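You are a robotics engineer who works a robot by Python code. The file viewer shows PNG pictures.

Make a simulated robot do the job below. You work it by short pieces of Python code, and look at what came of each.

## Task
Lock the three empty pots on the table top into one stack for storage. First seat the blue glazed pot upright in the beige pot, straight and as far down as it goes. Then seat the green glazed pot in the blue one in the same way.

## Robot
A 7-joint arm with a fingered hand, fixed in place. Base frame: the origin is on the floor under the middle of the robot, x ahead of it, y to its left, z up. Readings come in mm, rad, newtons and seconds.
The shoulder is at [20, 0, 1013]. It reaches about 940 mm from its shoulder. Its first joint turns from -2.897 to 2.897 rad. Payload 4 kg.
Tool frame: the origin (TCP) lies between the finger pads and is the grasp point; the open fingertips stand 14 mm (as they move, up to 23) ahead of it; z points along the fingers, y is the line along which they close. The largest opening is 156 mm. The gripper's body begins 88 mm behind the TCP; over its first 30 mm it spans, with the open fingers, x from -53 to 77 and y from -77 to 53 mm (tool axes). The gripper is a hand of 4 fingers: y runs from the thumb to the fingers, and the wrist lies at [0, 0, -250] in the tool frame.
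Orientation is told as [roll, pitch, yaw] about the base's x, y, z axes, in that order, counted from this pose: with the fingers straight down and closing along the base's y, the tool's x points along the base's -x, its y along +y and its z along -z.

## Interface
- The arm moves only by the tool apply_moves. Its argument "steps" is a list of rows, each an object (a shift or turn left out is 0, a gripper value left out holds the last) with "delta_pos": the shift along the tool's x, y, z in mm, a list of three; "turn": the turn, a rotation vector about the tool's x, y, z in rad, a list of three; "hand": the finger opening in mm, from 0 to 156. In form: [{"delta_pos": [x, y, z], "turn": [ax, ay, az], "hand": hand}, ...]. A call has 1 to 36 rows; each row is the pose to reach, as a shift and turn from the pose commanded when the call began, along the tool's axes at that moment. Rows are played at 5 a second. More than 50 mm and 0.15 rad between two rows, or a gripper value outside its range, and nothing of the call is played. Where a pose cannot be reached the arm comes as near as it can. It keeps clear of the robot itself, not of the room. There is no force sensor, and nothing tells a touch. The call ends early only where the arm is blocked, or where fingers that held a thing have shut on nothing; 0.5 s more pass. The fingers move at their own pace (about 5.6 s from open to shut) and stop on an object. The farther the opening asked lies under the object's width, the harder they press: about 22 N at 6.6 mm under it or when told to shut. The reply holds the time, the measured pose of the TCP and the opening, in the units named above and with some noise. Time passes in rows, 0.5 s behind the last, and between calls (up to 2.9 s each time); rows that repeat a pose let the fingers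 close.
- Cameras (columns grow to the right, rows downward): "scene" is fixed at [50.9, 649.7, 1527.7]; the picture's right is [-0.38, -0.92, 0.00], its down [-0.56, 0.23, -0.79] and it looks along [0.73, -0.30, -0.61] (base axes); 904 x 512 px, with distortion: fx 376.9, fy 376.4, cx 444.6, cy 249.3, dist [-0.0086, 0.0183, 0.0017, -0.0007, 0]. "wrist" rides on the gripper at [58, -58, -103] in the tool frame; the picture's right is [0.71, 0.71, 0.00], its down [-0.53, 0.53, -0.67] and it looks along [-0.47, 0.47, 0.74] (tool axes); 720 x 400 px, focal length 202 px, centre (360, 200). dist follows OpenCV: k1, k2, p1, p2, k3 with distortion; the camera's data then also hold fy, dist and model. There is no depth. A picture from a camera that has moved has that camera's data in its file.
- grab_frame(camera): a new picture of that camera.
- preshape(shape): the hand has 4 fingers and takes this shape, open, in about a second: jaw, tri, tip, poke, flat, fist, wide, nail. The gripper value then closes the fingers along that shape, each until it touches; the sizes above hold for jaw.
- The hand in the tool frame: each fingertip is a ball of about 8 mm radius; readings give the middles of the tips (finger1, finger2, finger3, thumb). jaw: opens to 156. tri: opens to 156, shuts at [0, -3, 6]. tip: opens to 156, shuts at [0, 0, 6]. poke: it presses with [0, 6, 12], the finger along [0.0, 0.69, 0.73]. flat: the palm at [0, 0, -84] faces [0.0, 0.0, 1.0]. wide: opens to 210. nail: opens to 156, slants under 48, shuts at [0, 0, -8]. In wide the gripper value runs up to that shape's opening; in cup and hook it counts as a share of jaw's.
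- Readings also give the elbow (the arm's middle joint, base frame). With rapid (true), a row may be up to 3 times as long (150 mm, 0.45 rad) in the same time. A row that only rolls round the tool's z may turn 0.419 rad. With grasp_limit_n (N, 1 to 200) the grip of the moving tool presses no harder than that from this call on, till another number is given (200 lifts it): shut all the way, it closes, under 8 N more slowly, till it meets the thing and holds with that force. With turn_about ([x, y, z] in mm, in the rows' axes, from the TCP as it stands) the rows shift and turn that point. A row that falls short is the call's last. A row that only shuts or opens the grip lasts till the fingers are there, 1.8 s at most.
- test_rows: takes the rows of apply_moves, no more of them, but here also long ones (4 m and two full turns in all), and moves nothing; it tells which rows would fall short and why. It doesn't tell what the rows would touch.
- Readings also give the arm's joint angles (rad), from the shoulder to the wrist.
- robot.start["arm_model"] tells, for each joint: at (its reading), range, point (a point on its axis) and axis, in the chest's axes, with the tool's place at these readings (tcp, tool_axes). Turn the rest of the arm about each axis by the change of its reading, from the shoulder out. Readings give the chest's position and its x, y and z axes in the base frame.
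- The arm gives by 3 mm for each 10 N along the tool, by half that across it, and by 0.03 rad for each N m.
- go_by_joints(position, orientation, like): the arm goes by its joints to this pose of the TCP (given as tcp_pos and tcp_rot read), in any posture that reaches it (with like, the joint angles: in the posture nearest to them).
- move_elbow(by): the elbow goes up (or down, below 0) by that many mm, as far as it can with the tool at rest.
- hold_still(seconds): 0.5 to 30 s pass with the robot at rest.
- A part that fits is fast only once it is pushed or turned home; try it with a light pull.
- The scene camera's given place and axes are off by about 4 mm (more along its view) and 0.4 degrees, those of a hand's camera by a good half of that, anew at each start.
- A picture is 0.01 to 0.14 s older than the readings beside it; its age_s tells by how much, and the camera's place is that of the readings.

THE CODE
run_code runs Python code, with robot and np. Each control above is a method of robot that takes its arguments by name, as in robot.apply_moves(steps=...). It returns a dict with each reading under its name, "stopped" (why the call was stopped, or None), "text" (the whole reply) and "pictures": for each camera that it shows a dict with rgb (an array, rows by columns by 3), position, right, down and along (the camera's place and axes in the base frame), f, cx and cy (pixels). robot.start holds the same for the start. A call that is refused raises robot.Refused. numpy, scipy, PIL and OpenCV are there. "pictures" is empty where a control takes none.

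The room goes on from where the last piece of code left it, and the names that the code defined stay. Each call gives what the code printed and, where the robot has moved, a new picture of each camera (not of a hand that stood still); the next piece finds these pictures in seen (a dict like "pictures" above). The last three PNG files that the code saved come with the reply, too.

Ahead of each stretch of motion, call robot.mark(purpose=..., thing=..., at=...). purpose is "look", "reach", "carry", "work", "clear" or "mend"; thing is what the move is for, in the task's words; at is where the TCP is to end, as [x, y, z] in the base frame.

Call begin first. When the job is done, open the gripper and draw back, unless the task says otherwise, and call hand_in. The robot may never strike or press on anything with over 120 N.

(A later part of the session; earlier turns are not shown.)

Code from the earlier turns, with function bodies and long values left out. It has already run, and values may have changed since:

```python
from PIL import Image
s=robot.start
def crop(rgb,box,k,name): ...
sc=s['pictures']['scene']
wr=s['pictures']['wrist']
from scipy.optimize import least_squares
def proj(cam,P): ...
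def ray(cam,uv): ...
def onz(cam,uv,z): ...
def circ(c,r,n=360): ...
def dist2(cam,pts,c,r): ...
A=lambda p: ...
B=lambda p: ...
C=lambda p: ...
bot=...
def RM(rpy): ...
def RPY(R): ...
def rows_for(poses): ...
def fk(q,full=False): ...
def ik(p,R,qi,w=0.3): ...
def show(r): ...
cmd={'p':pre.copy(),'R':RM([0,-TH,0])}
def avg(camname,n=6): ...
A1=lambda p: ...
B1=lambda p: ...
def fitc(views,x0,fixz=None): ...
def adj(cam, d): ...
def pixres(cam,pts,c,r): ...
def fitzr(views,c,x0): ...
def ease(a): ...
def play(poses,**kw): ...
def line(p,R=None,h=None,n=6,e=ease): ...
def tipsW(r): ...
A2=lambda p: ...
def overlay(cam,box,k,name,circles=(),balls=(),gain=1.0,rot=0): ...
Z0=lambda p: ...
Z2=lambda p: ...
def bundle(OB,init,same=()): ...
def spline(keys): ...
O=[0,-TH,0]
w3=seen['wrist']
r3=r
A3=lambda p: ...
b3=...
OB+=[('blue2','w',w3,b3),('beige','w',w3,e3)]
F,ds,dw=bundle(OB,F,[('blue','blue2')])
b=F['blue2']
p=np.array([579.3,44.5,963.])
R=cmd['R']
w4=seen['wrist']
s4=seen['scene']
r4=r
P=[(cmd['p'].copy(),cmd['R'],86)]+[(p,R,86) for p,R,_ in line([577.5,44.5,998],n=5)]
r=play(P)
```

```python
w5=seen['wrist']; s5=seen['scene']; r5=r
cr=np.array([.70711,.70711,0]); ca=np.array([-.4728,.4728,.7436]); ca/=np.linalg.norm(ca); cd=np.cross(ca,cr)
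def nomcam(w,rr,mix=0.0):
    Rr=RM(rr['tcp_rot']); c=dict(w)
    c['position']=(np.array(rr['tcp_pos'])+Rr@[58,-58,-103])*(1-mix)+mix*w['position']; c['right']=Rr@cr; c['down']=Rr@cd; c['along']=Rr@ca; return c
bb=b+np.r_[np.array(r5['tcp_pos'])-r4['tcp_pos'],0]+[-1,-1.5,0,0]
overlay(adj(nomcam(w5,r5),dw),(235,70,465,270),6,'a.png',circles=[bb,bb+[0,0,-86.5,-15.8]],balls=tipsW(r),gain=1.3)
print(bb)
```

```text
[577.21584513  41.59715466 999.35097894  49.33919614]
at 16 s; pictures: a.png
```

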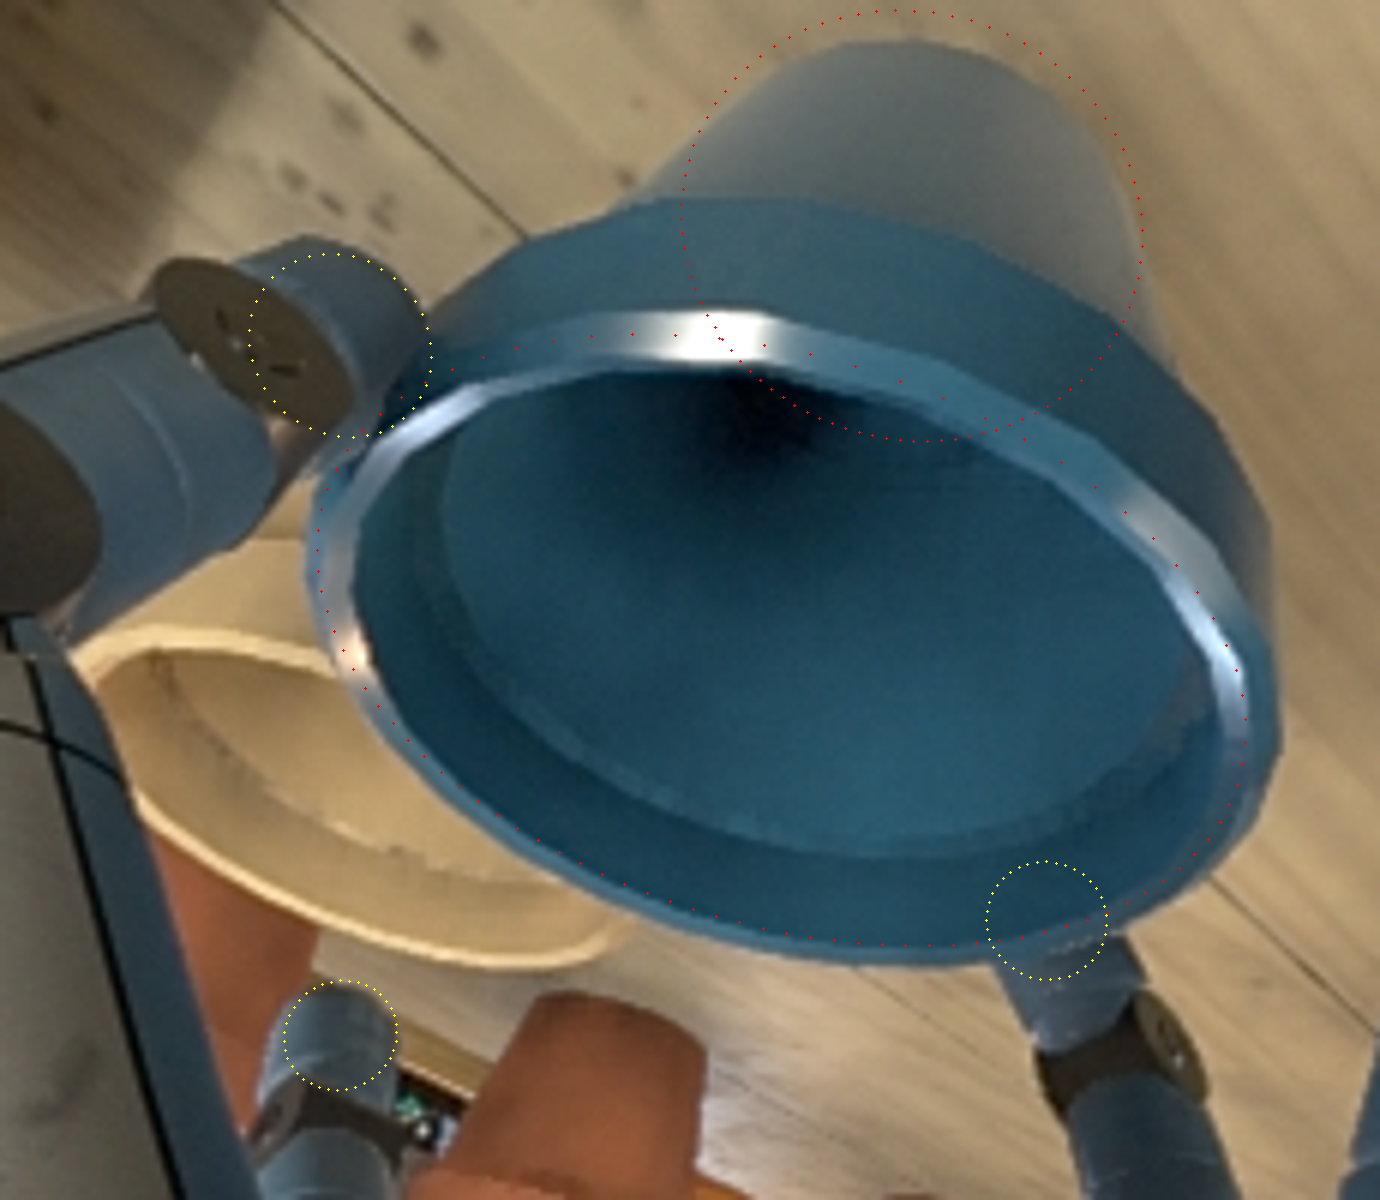

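```python
b5=A3([(330,565),(365,455),(460,390),(600,343),(720,336),(900,376),(1060,456),(1195,573),(1248,720),(1228,825),(1140,905),(1020,950),(890,958),(720,938),(590,892),(470,812),(385,725),(350,660)])
b5b=A3([(760,93),(830,48),(900,39),(980,55),(1050,95),(1105,165)])
e5=A3([(95,668),(160,637),(250,645),(320,662),(150,815),(270,885),(400,938),(510,961),(580,954),(612,930)])
OB=[(k,t,(nomcam(w3,r3,.3) if c is w3 else c),p) for k,t,c,p in OB]+[('beige','w',nomcam(w5,r5,.3),e5)]
F,ds,dw=bundle(OB,F,[('blue','blue2')])
def circ3(c,n,r,m=721):
    n=n/np.linalg.norm(n); a=np.cross([0,1.,0],n); a/=np.linalg.norm(a); b_=np.cross(n,a); t=np.linspace(0,2*np.pi,m)[:,None]
    return c+r*(a*np.cos(t)+b_*np.sin(t))
def pr3(cam,pts,c,n,r):
    q=proj(cam,circ3(c,n,r)); i=np.argmin(np.linalg.norm(q[None,:-1]-pts[:,None],axis=2),1)
    t=q[i+1]-q[(i-1)%720]; t/=np.linalg.norm(t,axis=1,keepdims=True); d=pts-q[i]; return d[:,0]*t[:,1]-d[:,1]*t[:,0]
def fitpose(cam,rim,base,c0,rr=49.5,H=87,rb=33):
    def res(p):
        n=np.array([p[3],p[4],1.]); n/=np.linalg.norm(n)
        o=[pr3(cam,rim,p[:3],n,rr)]
        if base is not None: o.append(pr3(cam,base,p[:3]-H*n,n,rb))
        return np.concatenate(o)
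    z=least_squares(res,[*c0[:3],0,0],x_scale=[1,1,1,.01,.01]); return z.x.round(3),np.sqrt(np.mean(z.fun**2)).round(2)
W5=adj(nomcam(w5,r5),dw); W3=adj(nomcam(w3,r3),dw)
print('held',fitpose(W5,b5,b5b,bb),fitpose(W5,b5,None,bb),r5['tcp_pos'])
b3b=A3([(740,113),(820,72),(890,65),(970,82),(1040,122),(1095,190)])
print('standing',fitpose(W3,b3,b3b,b),fitpose(W3,b3,None,b))
```

```text
ds [-0.9152 -1.1778  0.0104  0.0069 -0.0006  0.0095] dw [-2.1226 -3.1078 -3.5681 -0.0065 -0.0025  0.0026] rms 0.7581265220482815
blue [544.5 -25.4 964.4  49.4] [0.7 0.6 0.6 0.2]
beige [695.8  42.1 980.   52.3] [1.1 0.7 0.6 0.3]
green [602.  383.6 963.9  48.6] [1.9 1.5 1.7 0.6]
blue2 [580.5  44.5 964.4  49.6] [0.7 0.6 0.6 0.3]
held (array([577.072,  42.954, 999.696,  -0.032,  -0.009]), np.float64(0.6)) (array([577.743,  43.393, 999.199,  -0.046,  -0.016]), np.float64(0.45)) [578.0, 44.2, 997.5]
standing (array([580.23 ,  44.842, 965.172,  -0.008,  -0.001]), np.float64(0.51)) (array([580.786,  45.182, 964.783,  -0.017,  -0.006]), np.float64(0.49))
at 16 s; pictures: none, as the robot has not moved
```

```python
O2=[0,-0.337,0]
P=spline([(3,[579,44.5,1050],O,None),(6,[600,44.3,1088],[0,-0.355,0],None),(9,[665,43.7,1093],[0,-0.342,0],None),(12,[696,43.4,1076],O2,None),(14,[696.3,43.4,1052],O2,None),(18,[696.3,43.4,1018],O2,None)])
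print(np.array([p for p,_,_ in P]).round())
t=robot.test_rows(steps=rows_for(P)); print(t['text'])
if 'every row is in reach' in t['text']:
    r=play(P); print(tipsW(r).round(1))
```

```text
[[ 578.   44. 1008.]
 [ 578.   44. 1030.]
 [ 579.   44. 1050.]
 [ 583.   44. 1066.]
 [ 590.   44. 1080.]
 [ 600.   44. 1088.]
 [ 618.   44. 1091.]
 [ 644.   44. 1092.]
 [ 665.   44. 1093.]
 [ 679.   44. 1090.]
 [ 691.   43. 1084.]
 [ 696.   43. 1076.]
 [ 696.   43. 1065.]
 [ 696.   43. 1052.]
 [ 696.   43. 1041.]
 [ 696.   43. 1030.]
 [ 696.   43. 1021.]
 [ 696.   43. 1018.]]
every row is in reach
fingertips at the last pose, as now bent (base frame): [[613.0, 43.0, 983.0], [699.0, 97.0, 1013.0], [783.0, 43.0, 1043.0], [698.0, -14.0, 1012.0]]
None 19.9 [695.3, 43.2, 1018.2] [0.001, -0.342, 0.002] 103.1 
 tips [[90.0, 0.0, 5.2], [-1.1, 54.6, 6.1], [-90.1, -0.2, 4.9], [0.4, -57.0, 6.5]] 
 q [0.433, 0.873, 1.091, 1.004, 2.255, -1.307, 1.995] 
 cmd [ 696.3   43.4 1018. ] [ 0.    -0.337  0.   ]
[[ 612.3   43.   983.1]
 [ 698.3   97.8 1012.9]
 [ 781.8   43.2 1043.8]
 [ 697.2  -13.8 1011.9]]
at 20 s; pictures: scene, wrist
```

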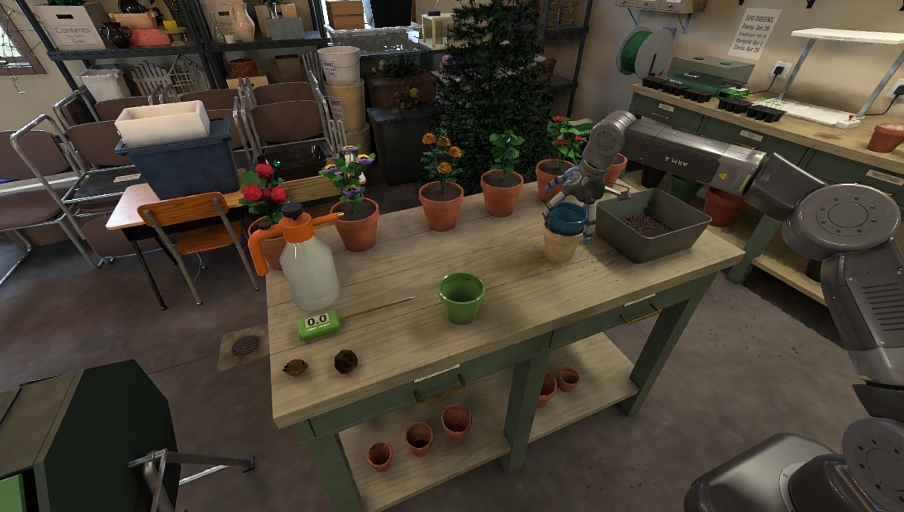

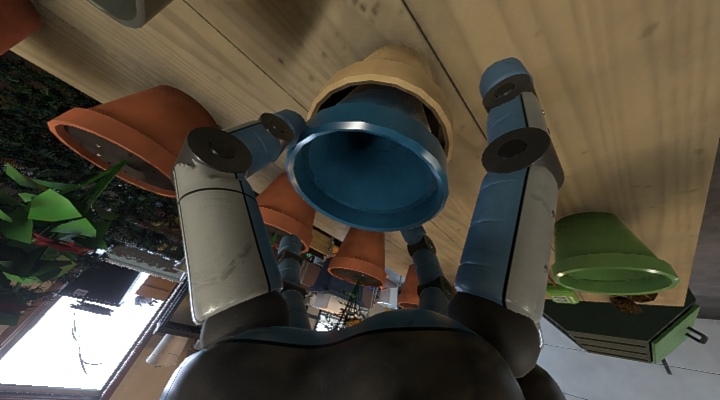

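```python
w6=seen['wrist']; s6=seen['scene']; r6=r; W6=adj(nomcam(w6,r6,.3),dw); e=F['beige']
overlay(W6,(265,35,475,245),6,'a.png',circles=[e,[*e[:2],877,33.9]],gain=1.3)
overlay(W6,(540,200,690,305),8,'b.png',circles=[F['green']],gain=1.3)
overlay(adj(s6,ds),(520,170,620,275),9,'c.png',circles=[e],gain=1.1)
```

```text
at 20 s; pictures: a.png, b.png, c.png
```

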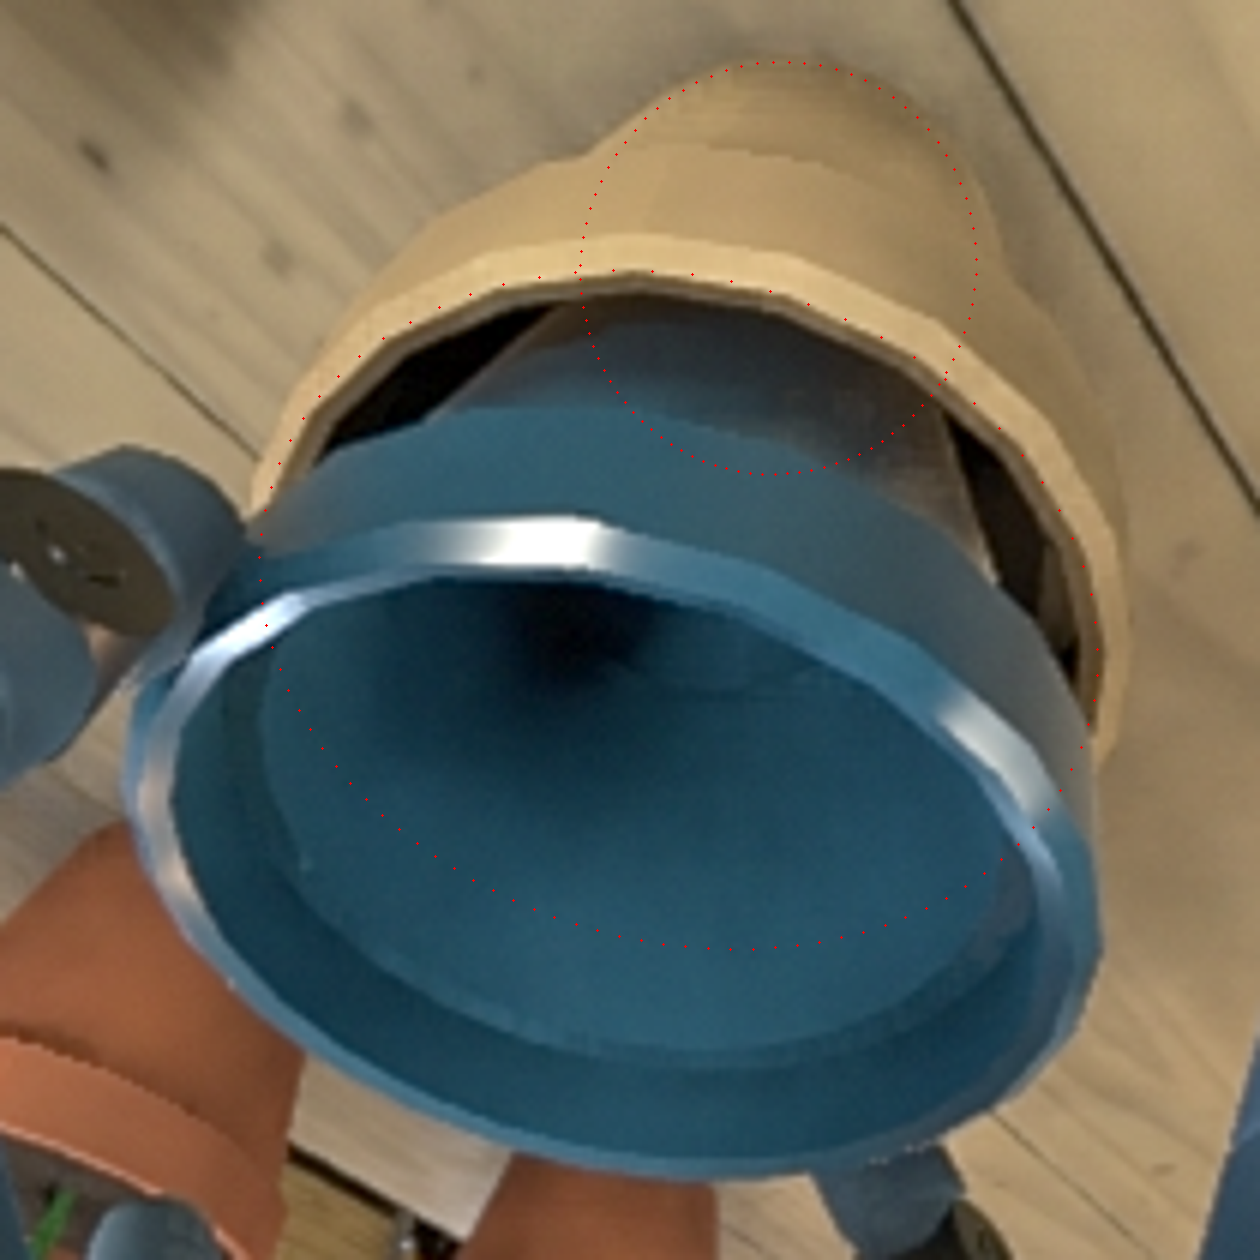

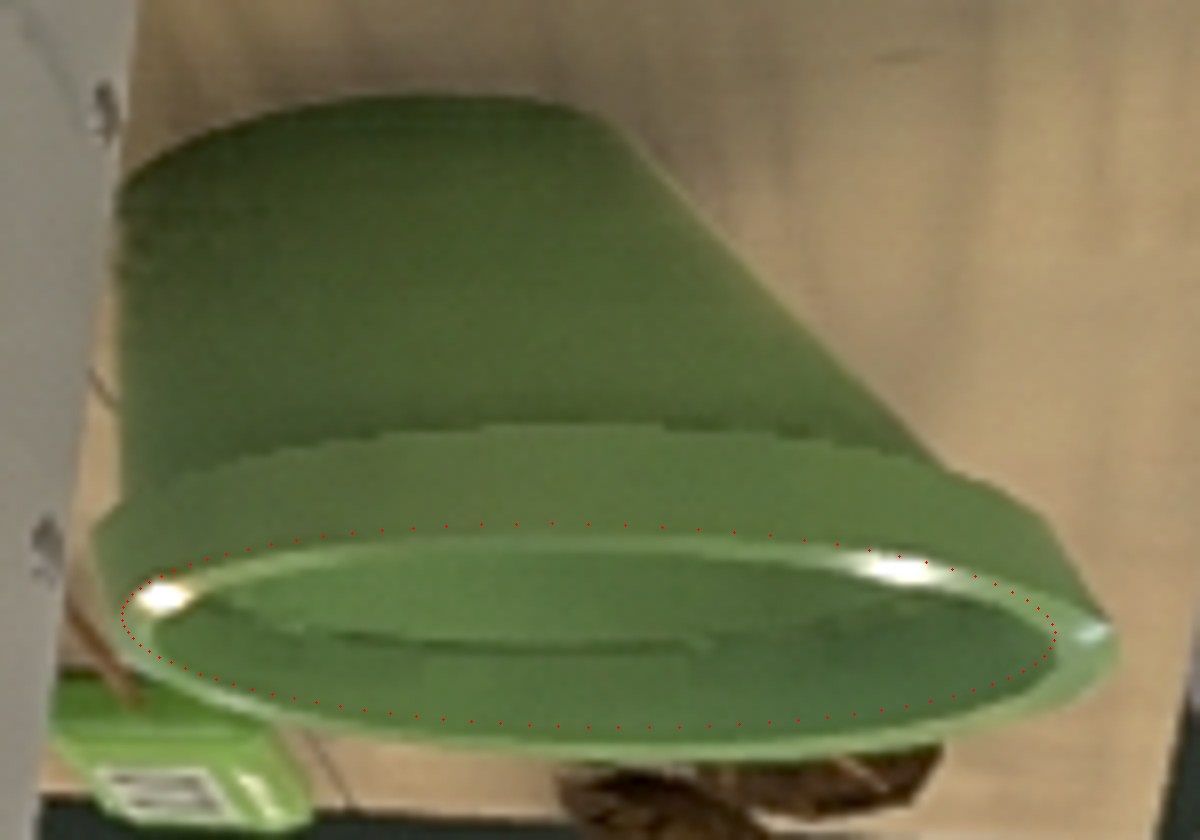

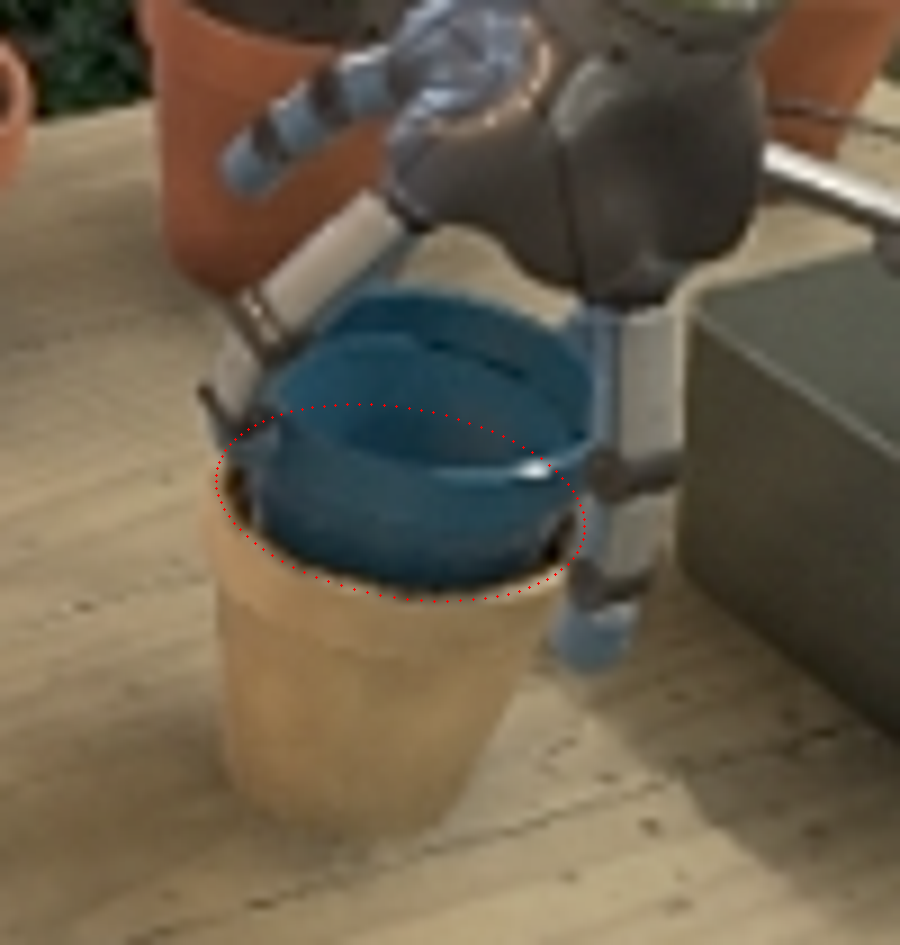

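```python
A6=lambda p:np.array(p)/6+[265,35]; B6=lambda p:np.array(p)/8+[540,200]
e6=A6([(268,480),(305,408),(378,333),(500,283),(640,263),(790,282),(920,347),(1020,437),(1088,545),(1107,660)])
g6=B6([(140,635),(165,598),(260,566),(400,548),(560,541),(740,550),(900,571),(1020,603),(1085,655),(1030,707),(900,740),(700,754),(500,746),(320,718),(200,682)])
OB+=[('beige','w',nomcam(w6,r6,.3),e6),('green','w',nomcam(w6,r6,.3),g6)]
F,ds,dw=bundle(OB,F,[('blue','blue2')])
W6=adj(nomcam(w6,r6,.3),dw); e=F['beige']
print('held',fitpose(W6,b5,b5b,[695,42,1020]),r6['tcp_pos'])
print(fitc([(W6,e6,1)],e,e[2]))
g=F['green']
print('green collar',fitzr([(W6,B6([(100,520),(200,472),(350,439),(560,422),(750,434),(900,460),(1030,510)]))],g,[950,50]))
print('green base',fitzr([(W6,B6([(130,180),(230,127),(400,93),(520,97),(590,113)])),(adj(sc,ds),bot['green'][0])],g,[877,33]))
```

```text
ds [-0.3121 -1.5978  2.0122  0.0073 -0.0002  0.0113] dw [-2.0804 -3.1878 -3.2307 -0.0073 -0.0025  0.0014] rms 0.7520510947993974
blue [544.6 -25.2 964.5  49.3] [0.7 0.6 0.6 0.2]
beige [695.   41.9 980.4  52.3] [0.7 0.6 0.5 0.3]
green [600.5 383.4 966.6  48.6] [0.8 1.4 0.9 0.4]
blue2 [580.5  44.5 964.5  49.5] [0.7 0.6 0.6 0.3]
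held (array([ 695.01 ,   42.079, 1020.2  ,   -0.016,   -0.01 ]), np.float64(0.6)) [695.3, 43.2, 1018.2]
(array([695.3,  42.1, 980.4,  52.7]), np.float64(0.21))
green collar (array([949.9,  50.8]), np.float64(0.3))
green base (array([880.9,  32.6]), np.float64(0.22))
at 20 s; pictures: none, as the robot has not moved
```

```python
robot.mark(purpose='work',thing='blue glazed pot',at=[696.2,43.3,989])
r=play(line([696.2,43.3,989],R=RM([0,-0.332,0]),n=7)); print(tipsW(r).round(1))
def look(n1='a.png',n2='b.png'):
    w=robot.grab_frame(camera='wrist')['pictures']['wrist']; sn=robot.grab_frame(camera='scene')['pictures']['scene']
    overlay(w,(265,35,475,245),6,n1,gain=1.3); overlay(sn,(520,170,620,275),9,n2,gain=1.1); return w,sn
w7,s7=look(); r7=r
```

```text
None 21.6 [695.2, 43.1, 994.5] [0.002, -0.336, 0.003] 102.6 
 tips [[90.0, 0.0, 5.2], [-1.1, 54.6, 6.1], [-90.1, -0.2, 4.9], [0.4, -57.0, 6.5]] 
 q [0.452, 0.883, 1.082, 1.059, 2.248, -1.257, 2.018] 
 cmd [696.2  43.3 989. ] [ 0.    -0.332  0.   ]
[[ 611.9   42.9  959.9]
 [ 698.    97.7  989.2]
 [ 781.9   43.2 1019.6]
 [ 697.2  -13.9  988.1]]
at 22 s; pictures: scene, wrist, a.png, b.png
```

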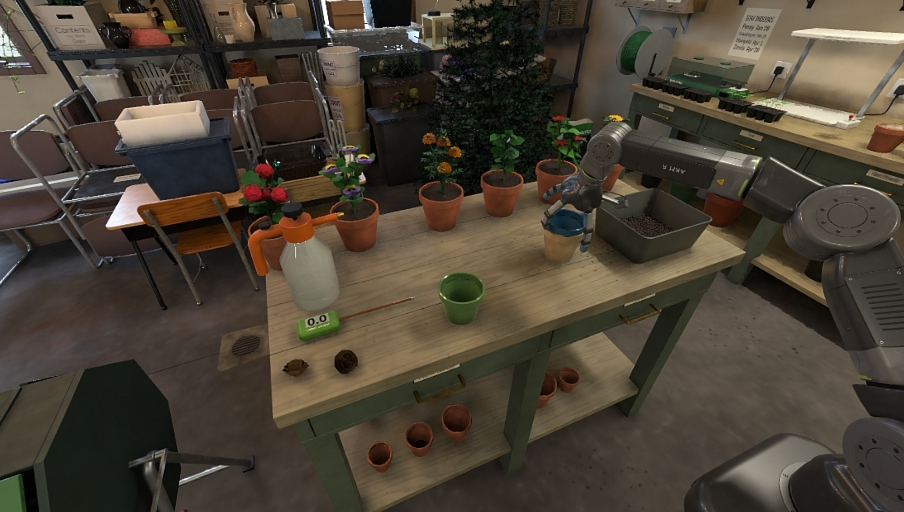

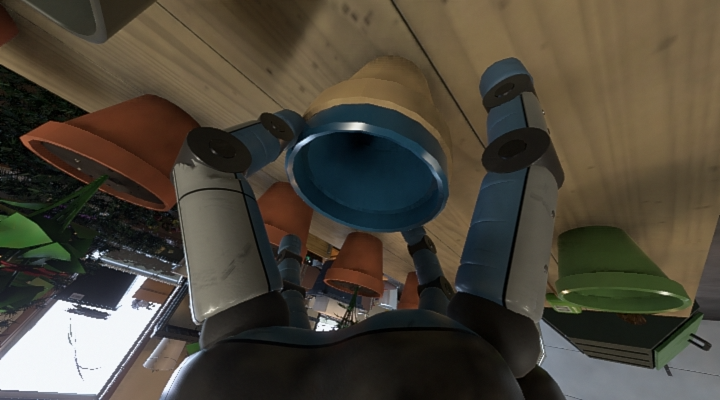

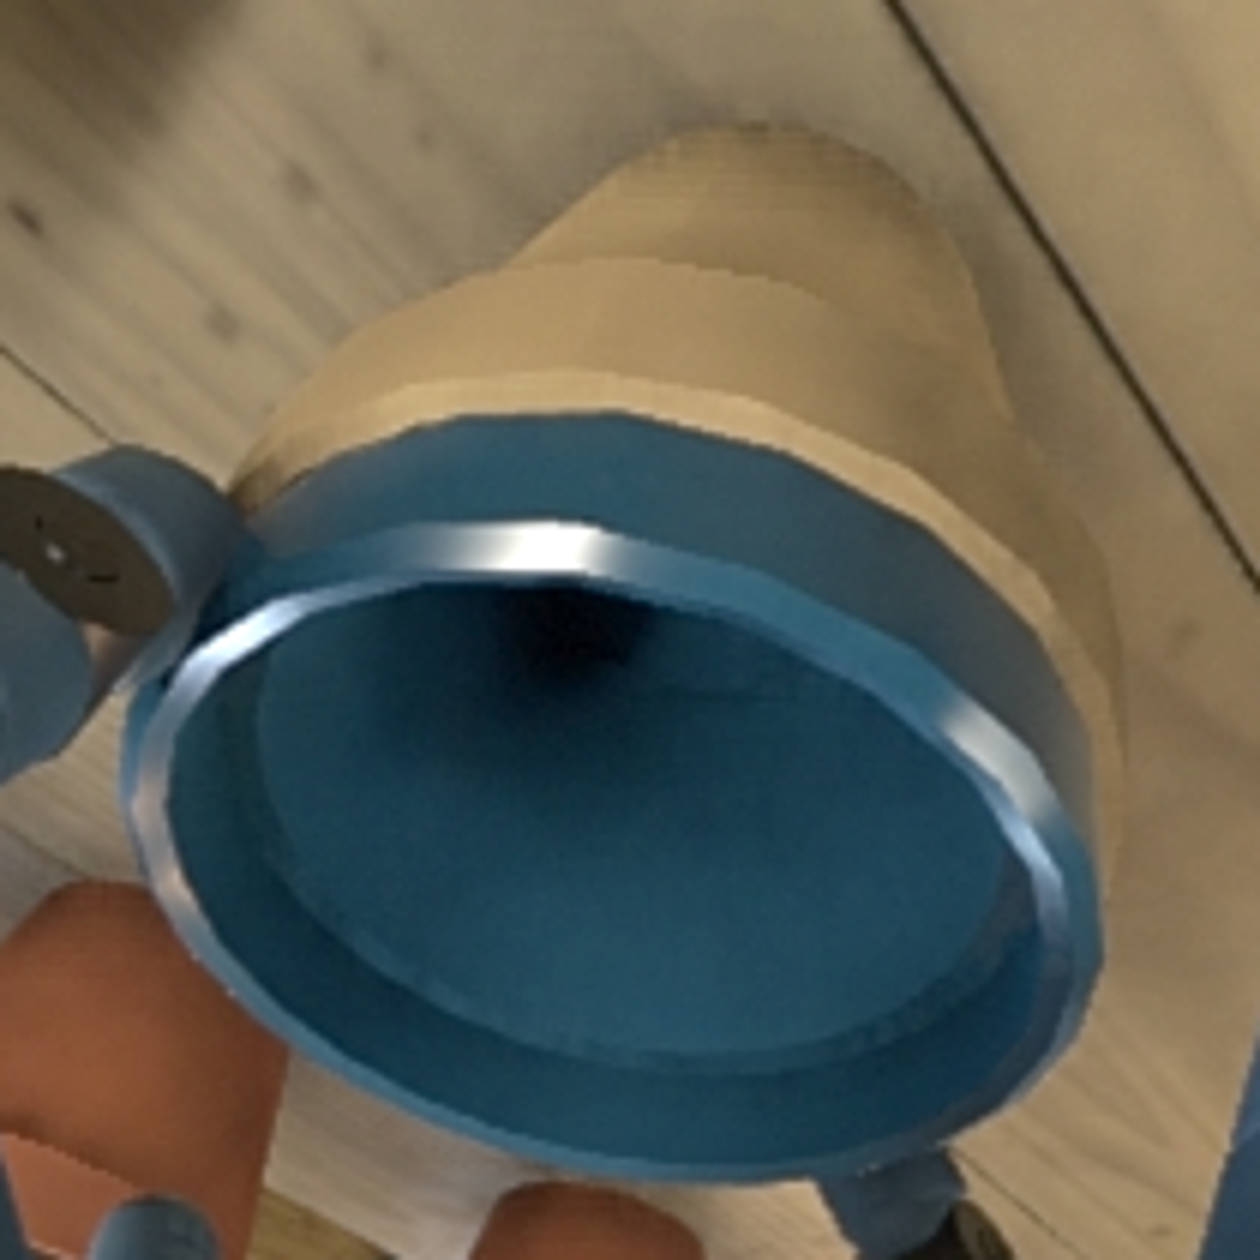

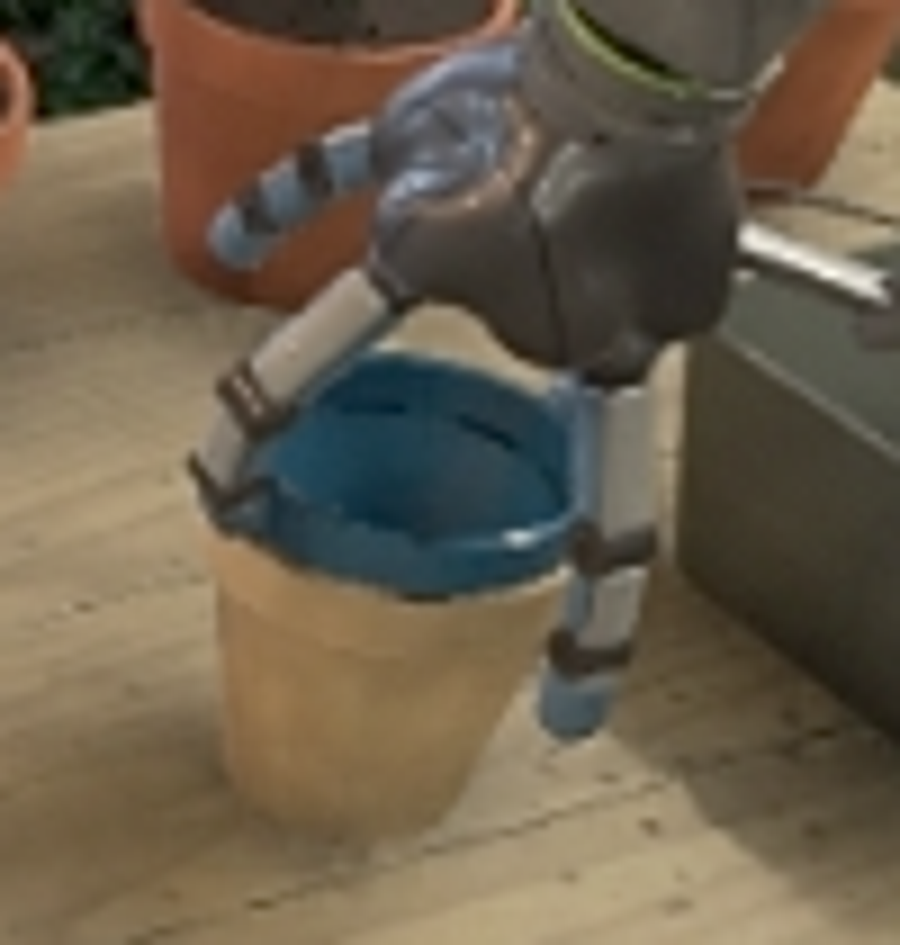

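```python
robot.mark(purpose='work',thing='blue glazed pot',at=[696.2,43.3,985])
r=play(line([696.2,43.3,985],n=2)); w8=r['pictures'].get('wrist'); s8=r['pictures'].get('scene'); r8=r
robot.mark(purpose='work',thing='blue glazed pot',at=[696.2,43.3,1000.5])
r=play(line([696.2,43.3,1000.5],n=5))
w9,s9=look(); r9=r
```

```text
None 22.2 [695.7, 45.1, 994.2] [0.001, -0.341, 0.005] 102.2 
 tips [[90.0, 0.0, 5.2], [-0.7, 52.2, 5.7], [-90.1, -0.2, 4.9], [0.4, -57.0, 6.5]] 
 q [0.454, 0.883, 1.082, 1.066, 2.246, -1.251, 2.019] 
 cmd [696.2  43.3 985. ] [ 0.    -0.332  0.   ]
None 23.7 [695.1, 43.7, 1000.9] [0.003, -0.333, 0.003] 102.7 
 tips [[90.0, 0.0, 5.2], [1.1, 53.2, 6.5], [-90.1, -0.2, 4.9], [1.0, -57.9, 5.8]] 
 q [0.447, 0.881, 1.084, 1.044, 2.255, -1.274, 2.011] 
 cmd [ 696.2   43.3 1000.5] [ 0.    -0.332  0.   ]
at 24 s; pictures: scene, wrist, a.png, b.png
```

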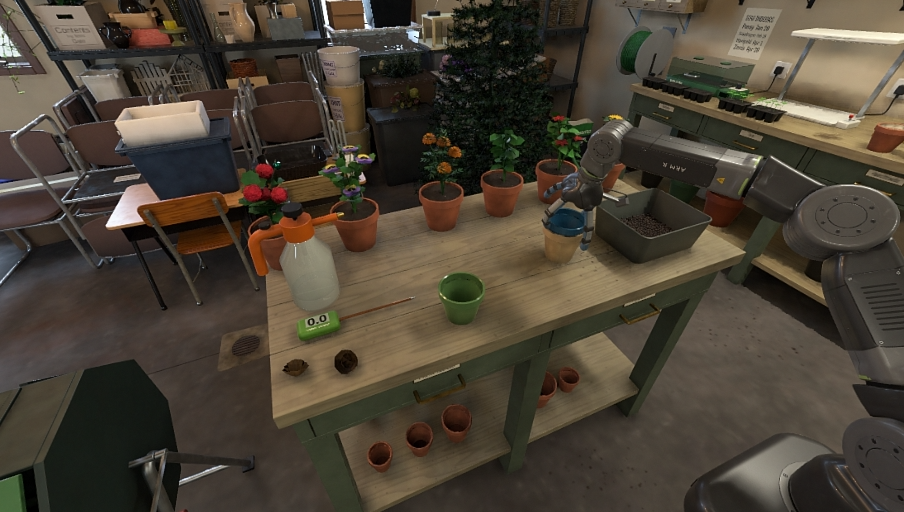

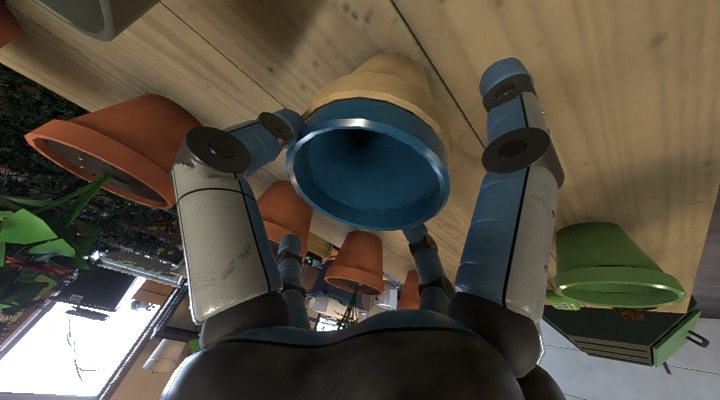

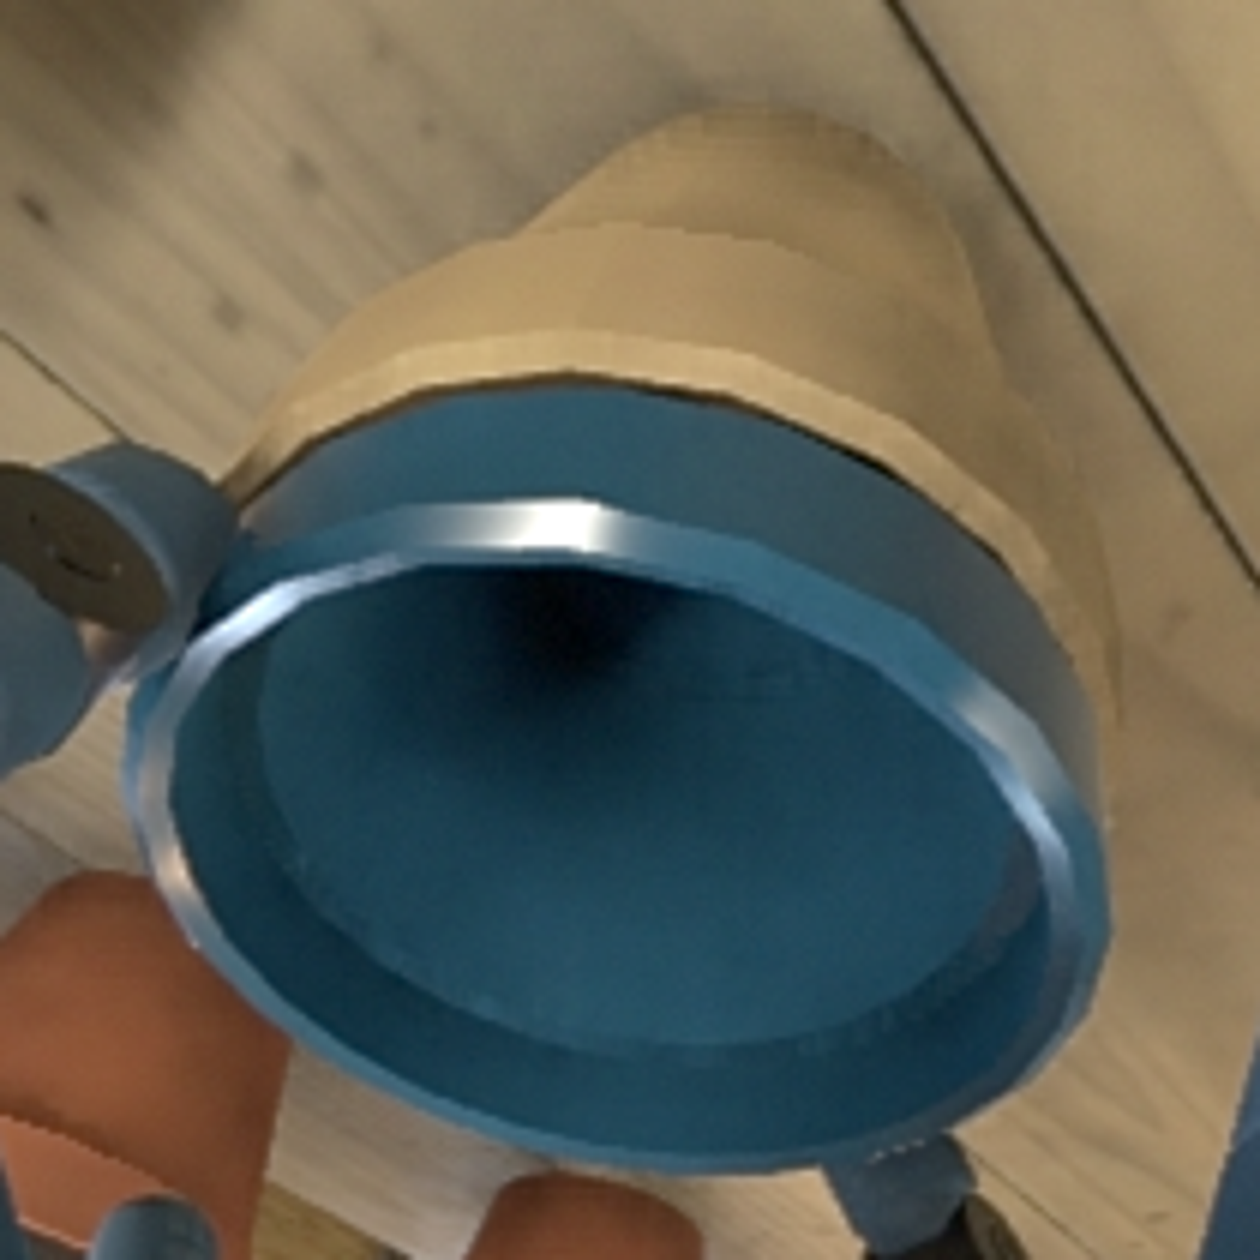

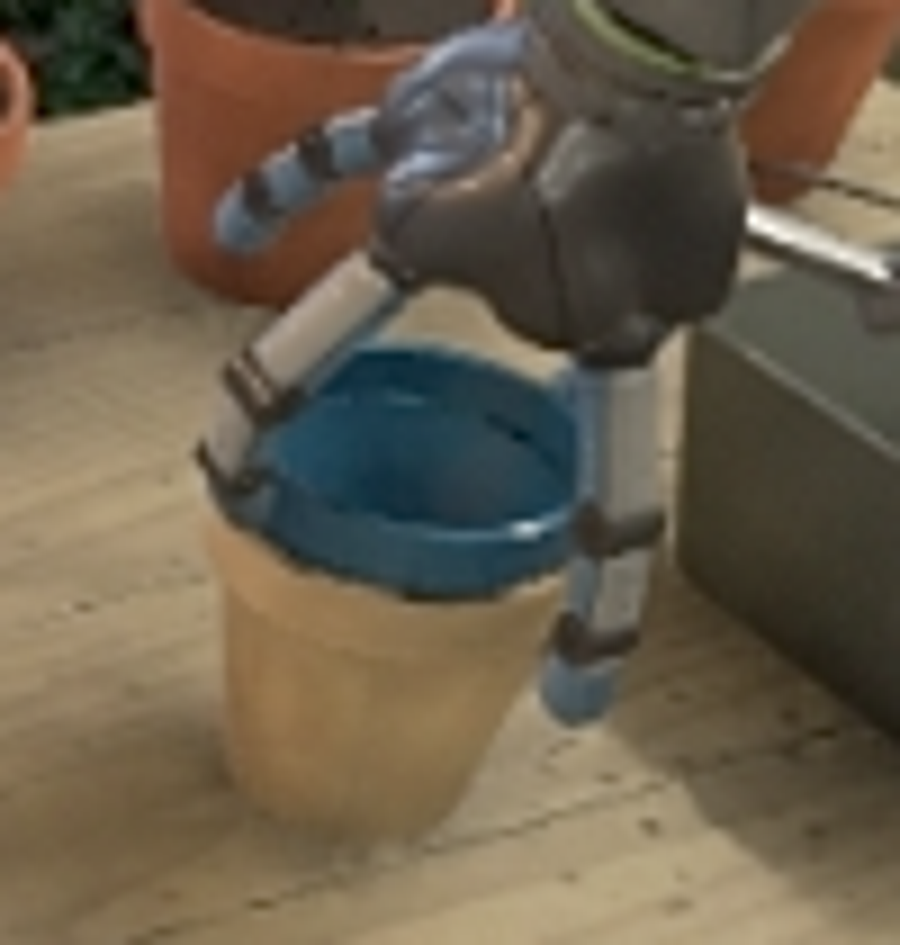

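```python
print(w8 is not None)
b7=A6([(149,780),(185,670),(280,606),(420,557),(540,547),(720,587),(880,667),(1013,783),(1067,930),(1046,1037),(960,1117),(840,1162),(710,1172),(540,1152),(410,1107),(290,1030),(205,943),(170,880)])
b9=A6([(149,770),(187,655),(280,590),(420,535),(550,523),(730,562),(890,645),(1025,762),(1080,910),(1056,1022),(965,1105),(840,1152),(710,1164),(540,1146),(410,1100),(290,1022),(205,935),(168,870)])
e7=A6([(270,470),(330,440),(430,400),(580,390),(750,417),(900,485),(1020,590),(1090,705)])
W7=adj(nomcam(w7,r7),dw); W9=adj(nomcam(w9,r9),dw)
print('seat',fitpose(W7,b7,None,[695,42,996]),r7['tcp_pos'])
print('pull',fitpose(W9,b9,None,[695,42,996]),r9['tcp_pos'])
print('before',fitpose(adj(nomcam(w6,r6),dw),b5,None,[695,42,1020]),r6['tcp_pos'])
if w8 is not None:
    overlay(w8,(265,35,475,245),6,'a.png',gain=1.3)
ims=[np.asarray(Image.fromarray(x['rgb']).crop((535,200,595,270)).resize((480,560),Image.LANCZOS)) for x in (sc,s7,s8 if s8 is not None else s7,s9)]
Image.fromarray((255*(np.hstack(ims)/255.)**0.7).astype(np.uint8)).save('b.png')
```

```text
False
seat (array([695.437,  42.737, 996.227,  -0.035,  -0.018]), np.float64(0.48)) [695.2, 43.1, 994.5]
pull (array([ 693.792,   42.524, 1002.084,   -0.041,   -0.014]), np.float64(0.55)) [695.1, 43.7, 1000.9]
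before (array([ 695.298,   42.585, 1019.732,   -0.029,   -0.018]), np.float64(0.45)) [695.3, 43.2, 1018.2]
at 24 s; pictures: b.png
```

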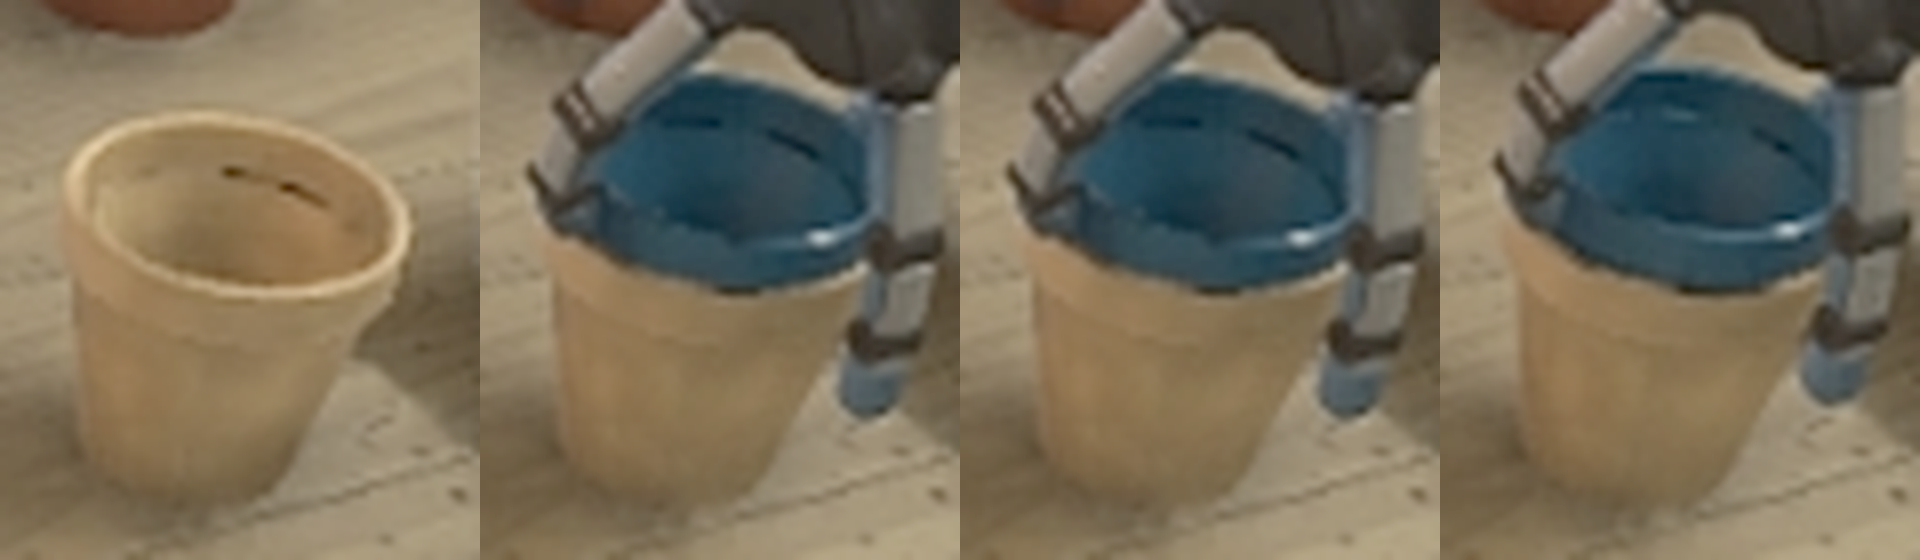

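```python
robot.mark(purpose='work',thing='blue glazed pot',at=[697.3,43.1,984])
P=line([697.3,43.1,984],R=RM([0,-0.325,0]),n=6)
r=play(P); r10=r
w10=robot.grab_frame(camera='wrist')['pictures']['wrist']; s10=robot.grab_frame(camera='scene')['pictures']['scene']
robot.mark(purpose='clear',thing='blue glazed pot',at=[697.3,43.1,995])
R=cmd['R']
r=play([([697.3,43.1,989],R,86),([697.3,43.1,993.5],R,94),([697.3,43.1,994.5],R,102),([697.3,43.1,995],R,110),([697.3,43.1,995],R,120)])
w11,s11=look('b.png','c.png'); r11=r
overlay(w10,(265,35,475,245),6,'a.png',gain=1.3)
```

```text
None 25.2 [695.8, 44.9, 994.2] [-0.003, -0.331, 0.006] 102.3 
 tips [[90.0, 0.0, 5.2], [-2.0, 53.0, 4.9], [-90.1, -0.2, 4.9], [1.0, -57.9, 5.8]] 
 q [0.443, 0.888, 1.075, 1.051, 2.248, -1.265, 2.012] 
 cmd [697.3  43.1 984. ] [ 0.    -0.325  0.   ]
None 27.1 [696.5, 45.1, 994.2] [-0.001, -0.323, 0.002] 120.1 
 tips [[114.5, 0.0, -10.9], [-0.6, 66.9, 5.8], [-113.6, 0.2, -11.4], [-0.7, -68.7, 5.9]] 
 q [0.431, 0.894, 1.072, 1.028, 2.251, -1.281, 2.005] 
 cmd [697.3  43.1 995. ] [ 0.    -0.325  0.   ]
at 27 s; pictures: scene, wrist, b.png, c.png, a.png
```

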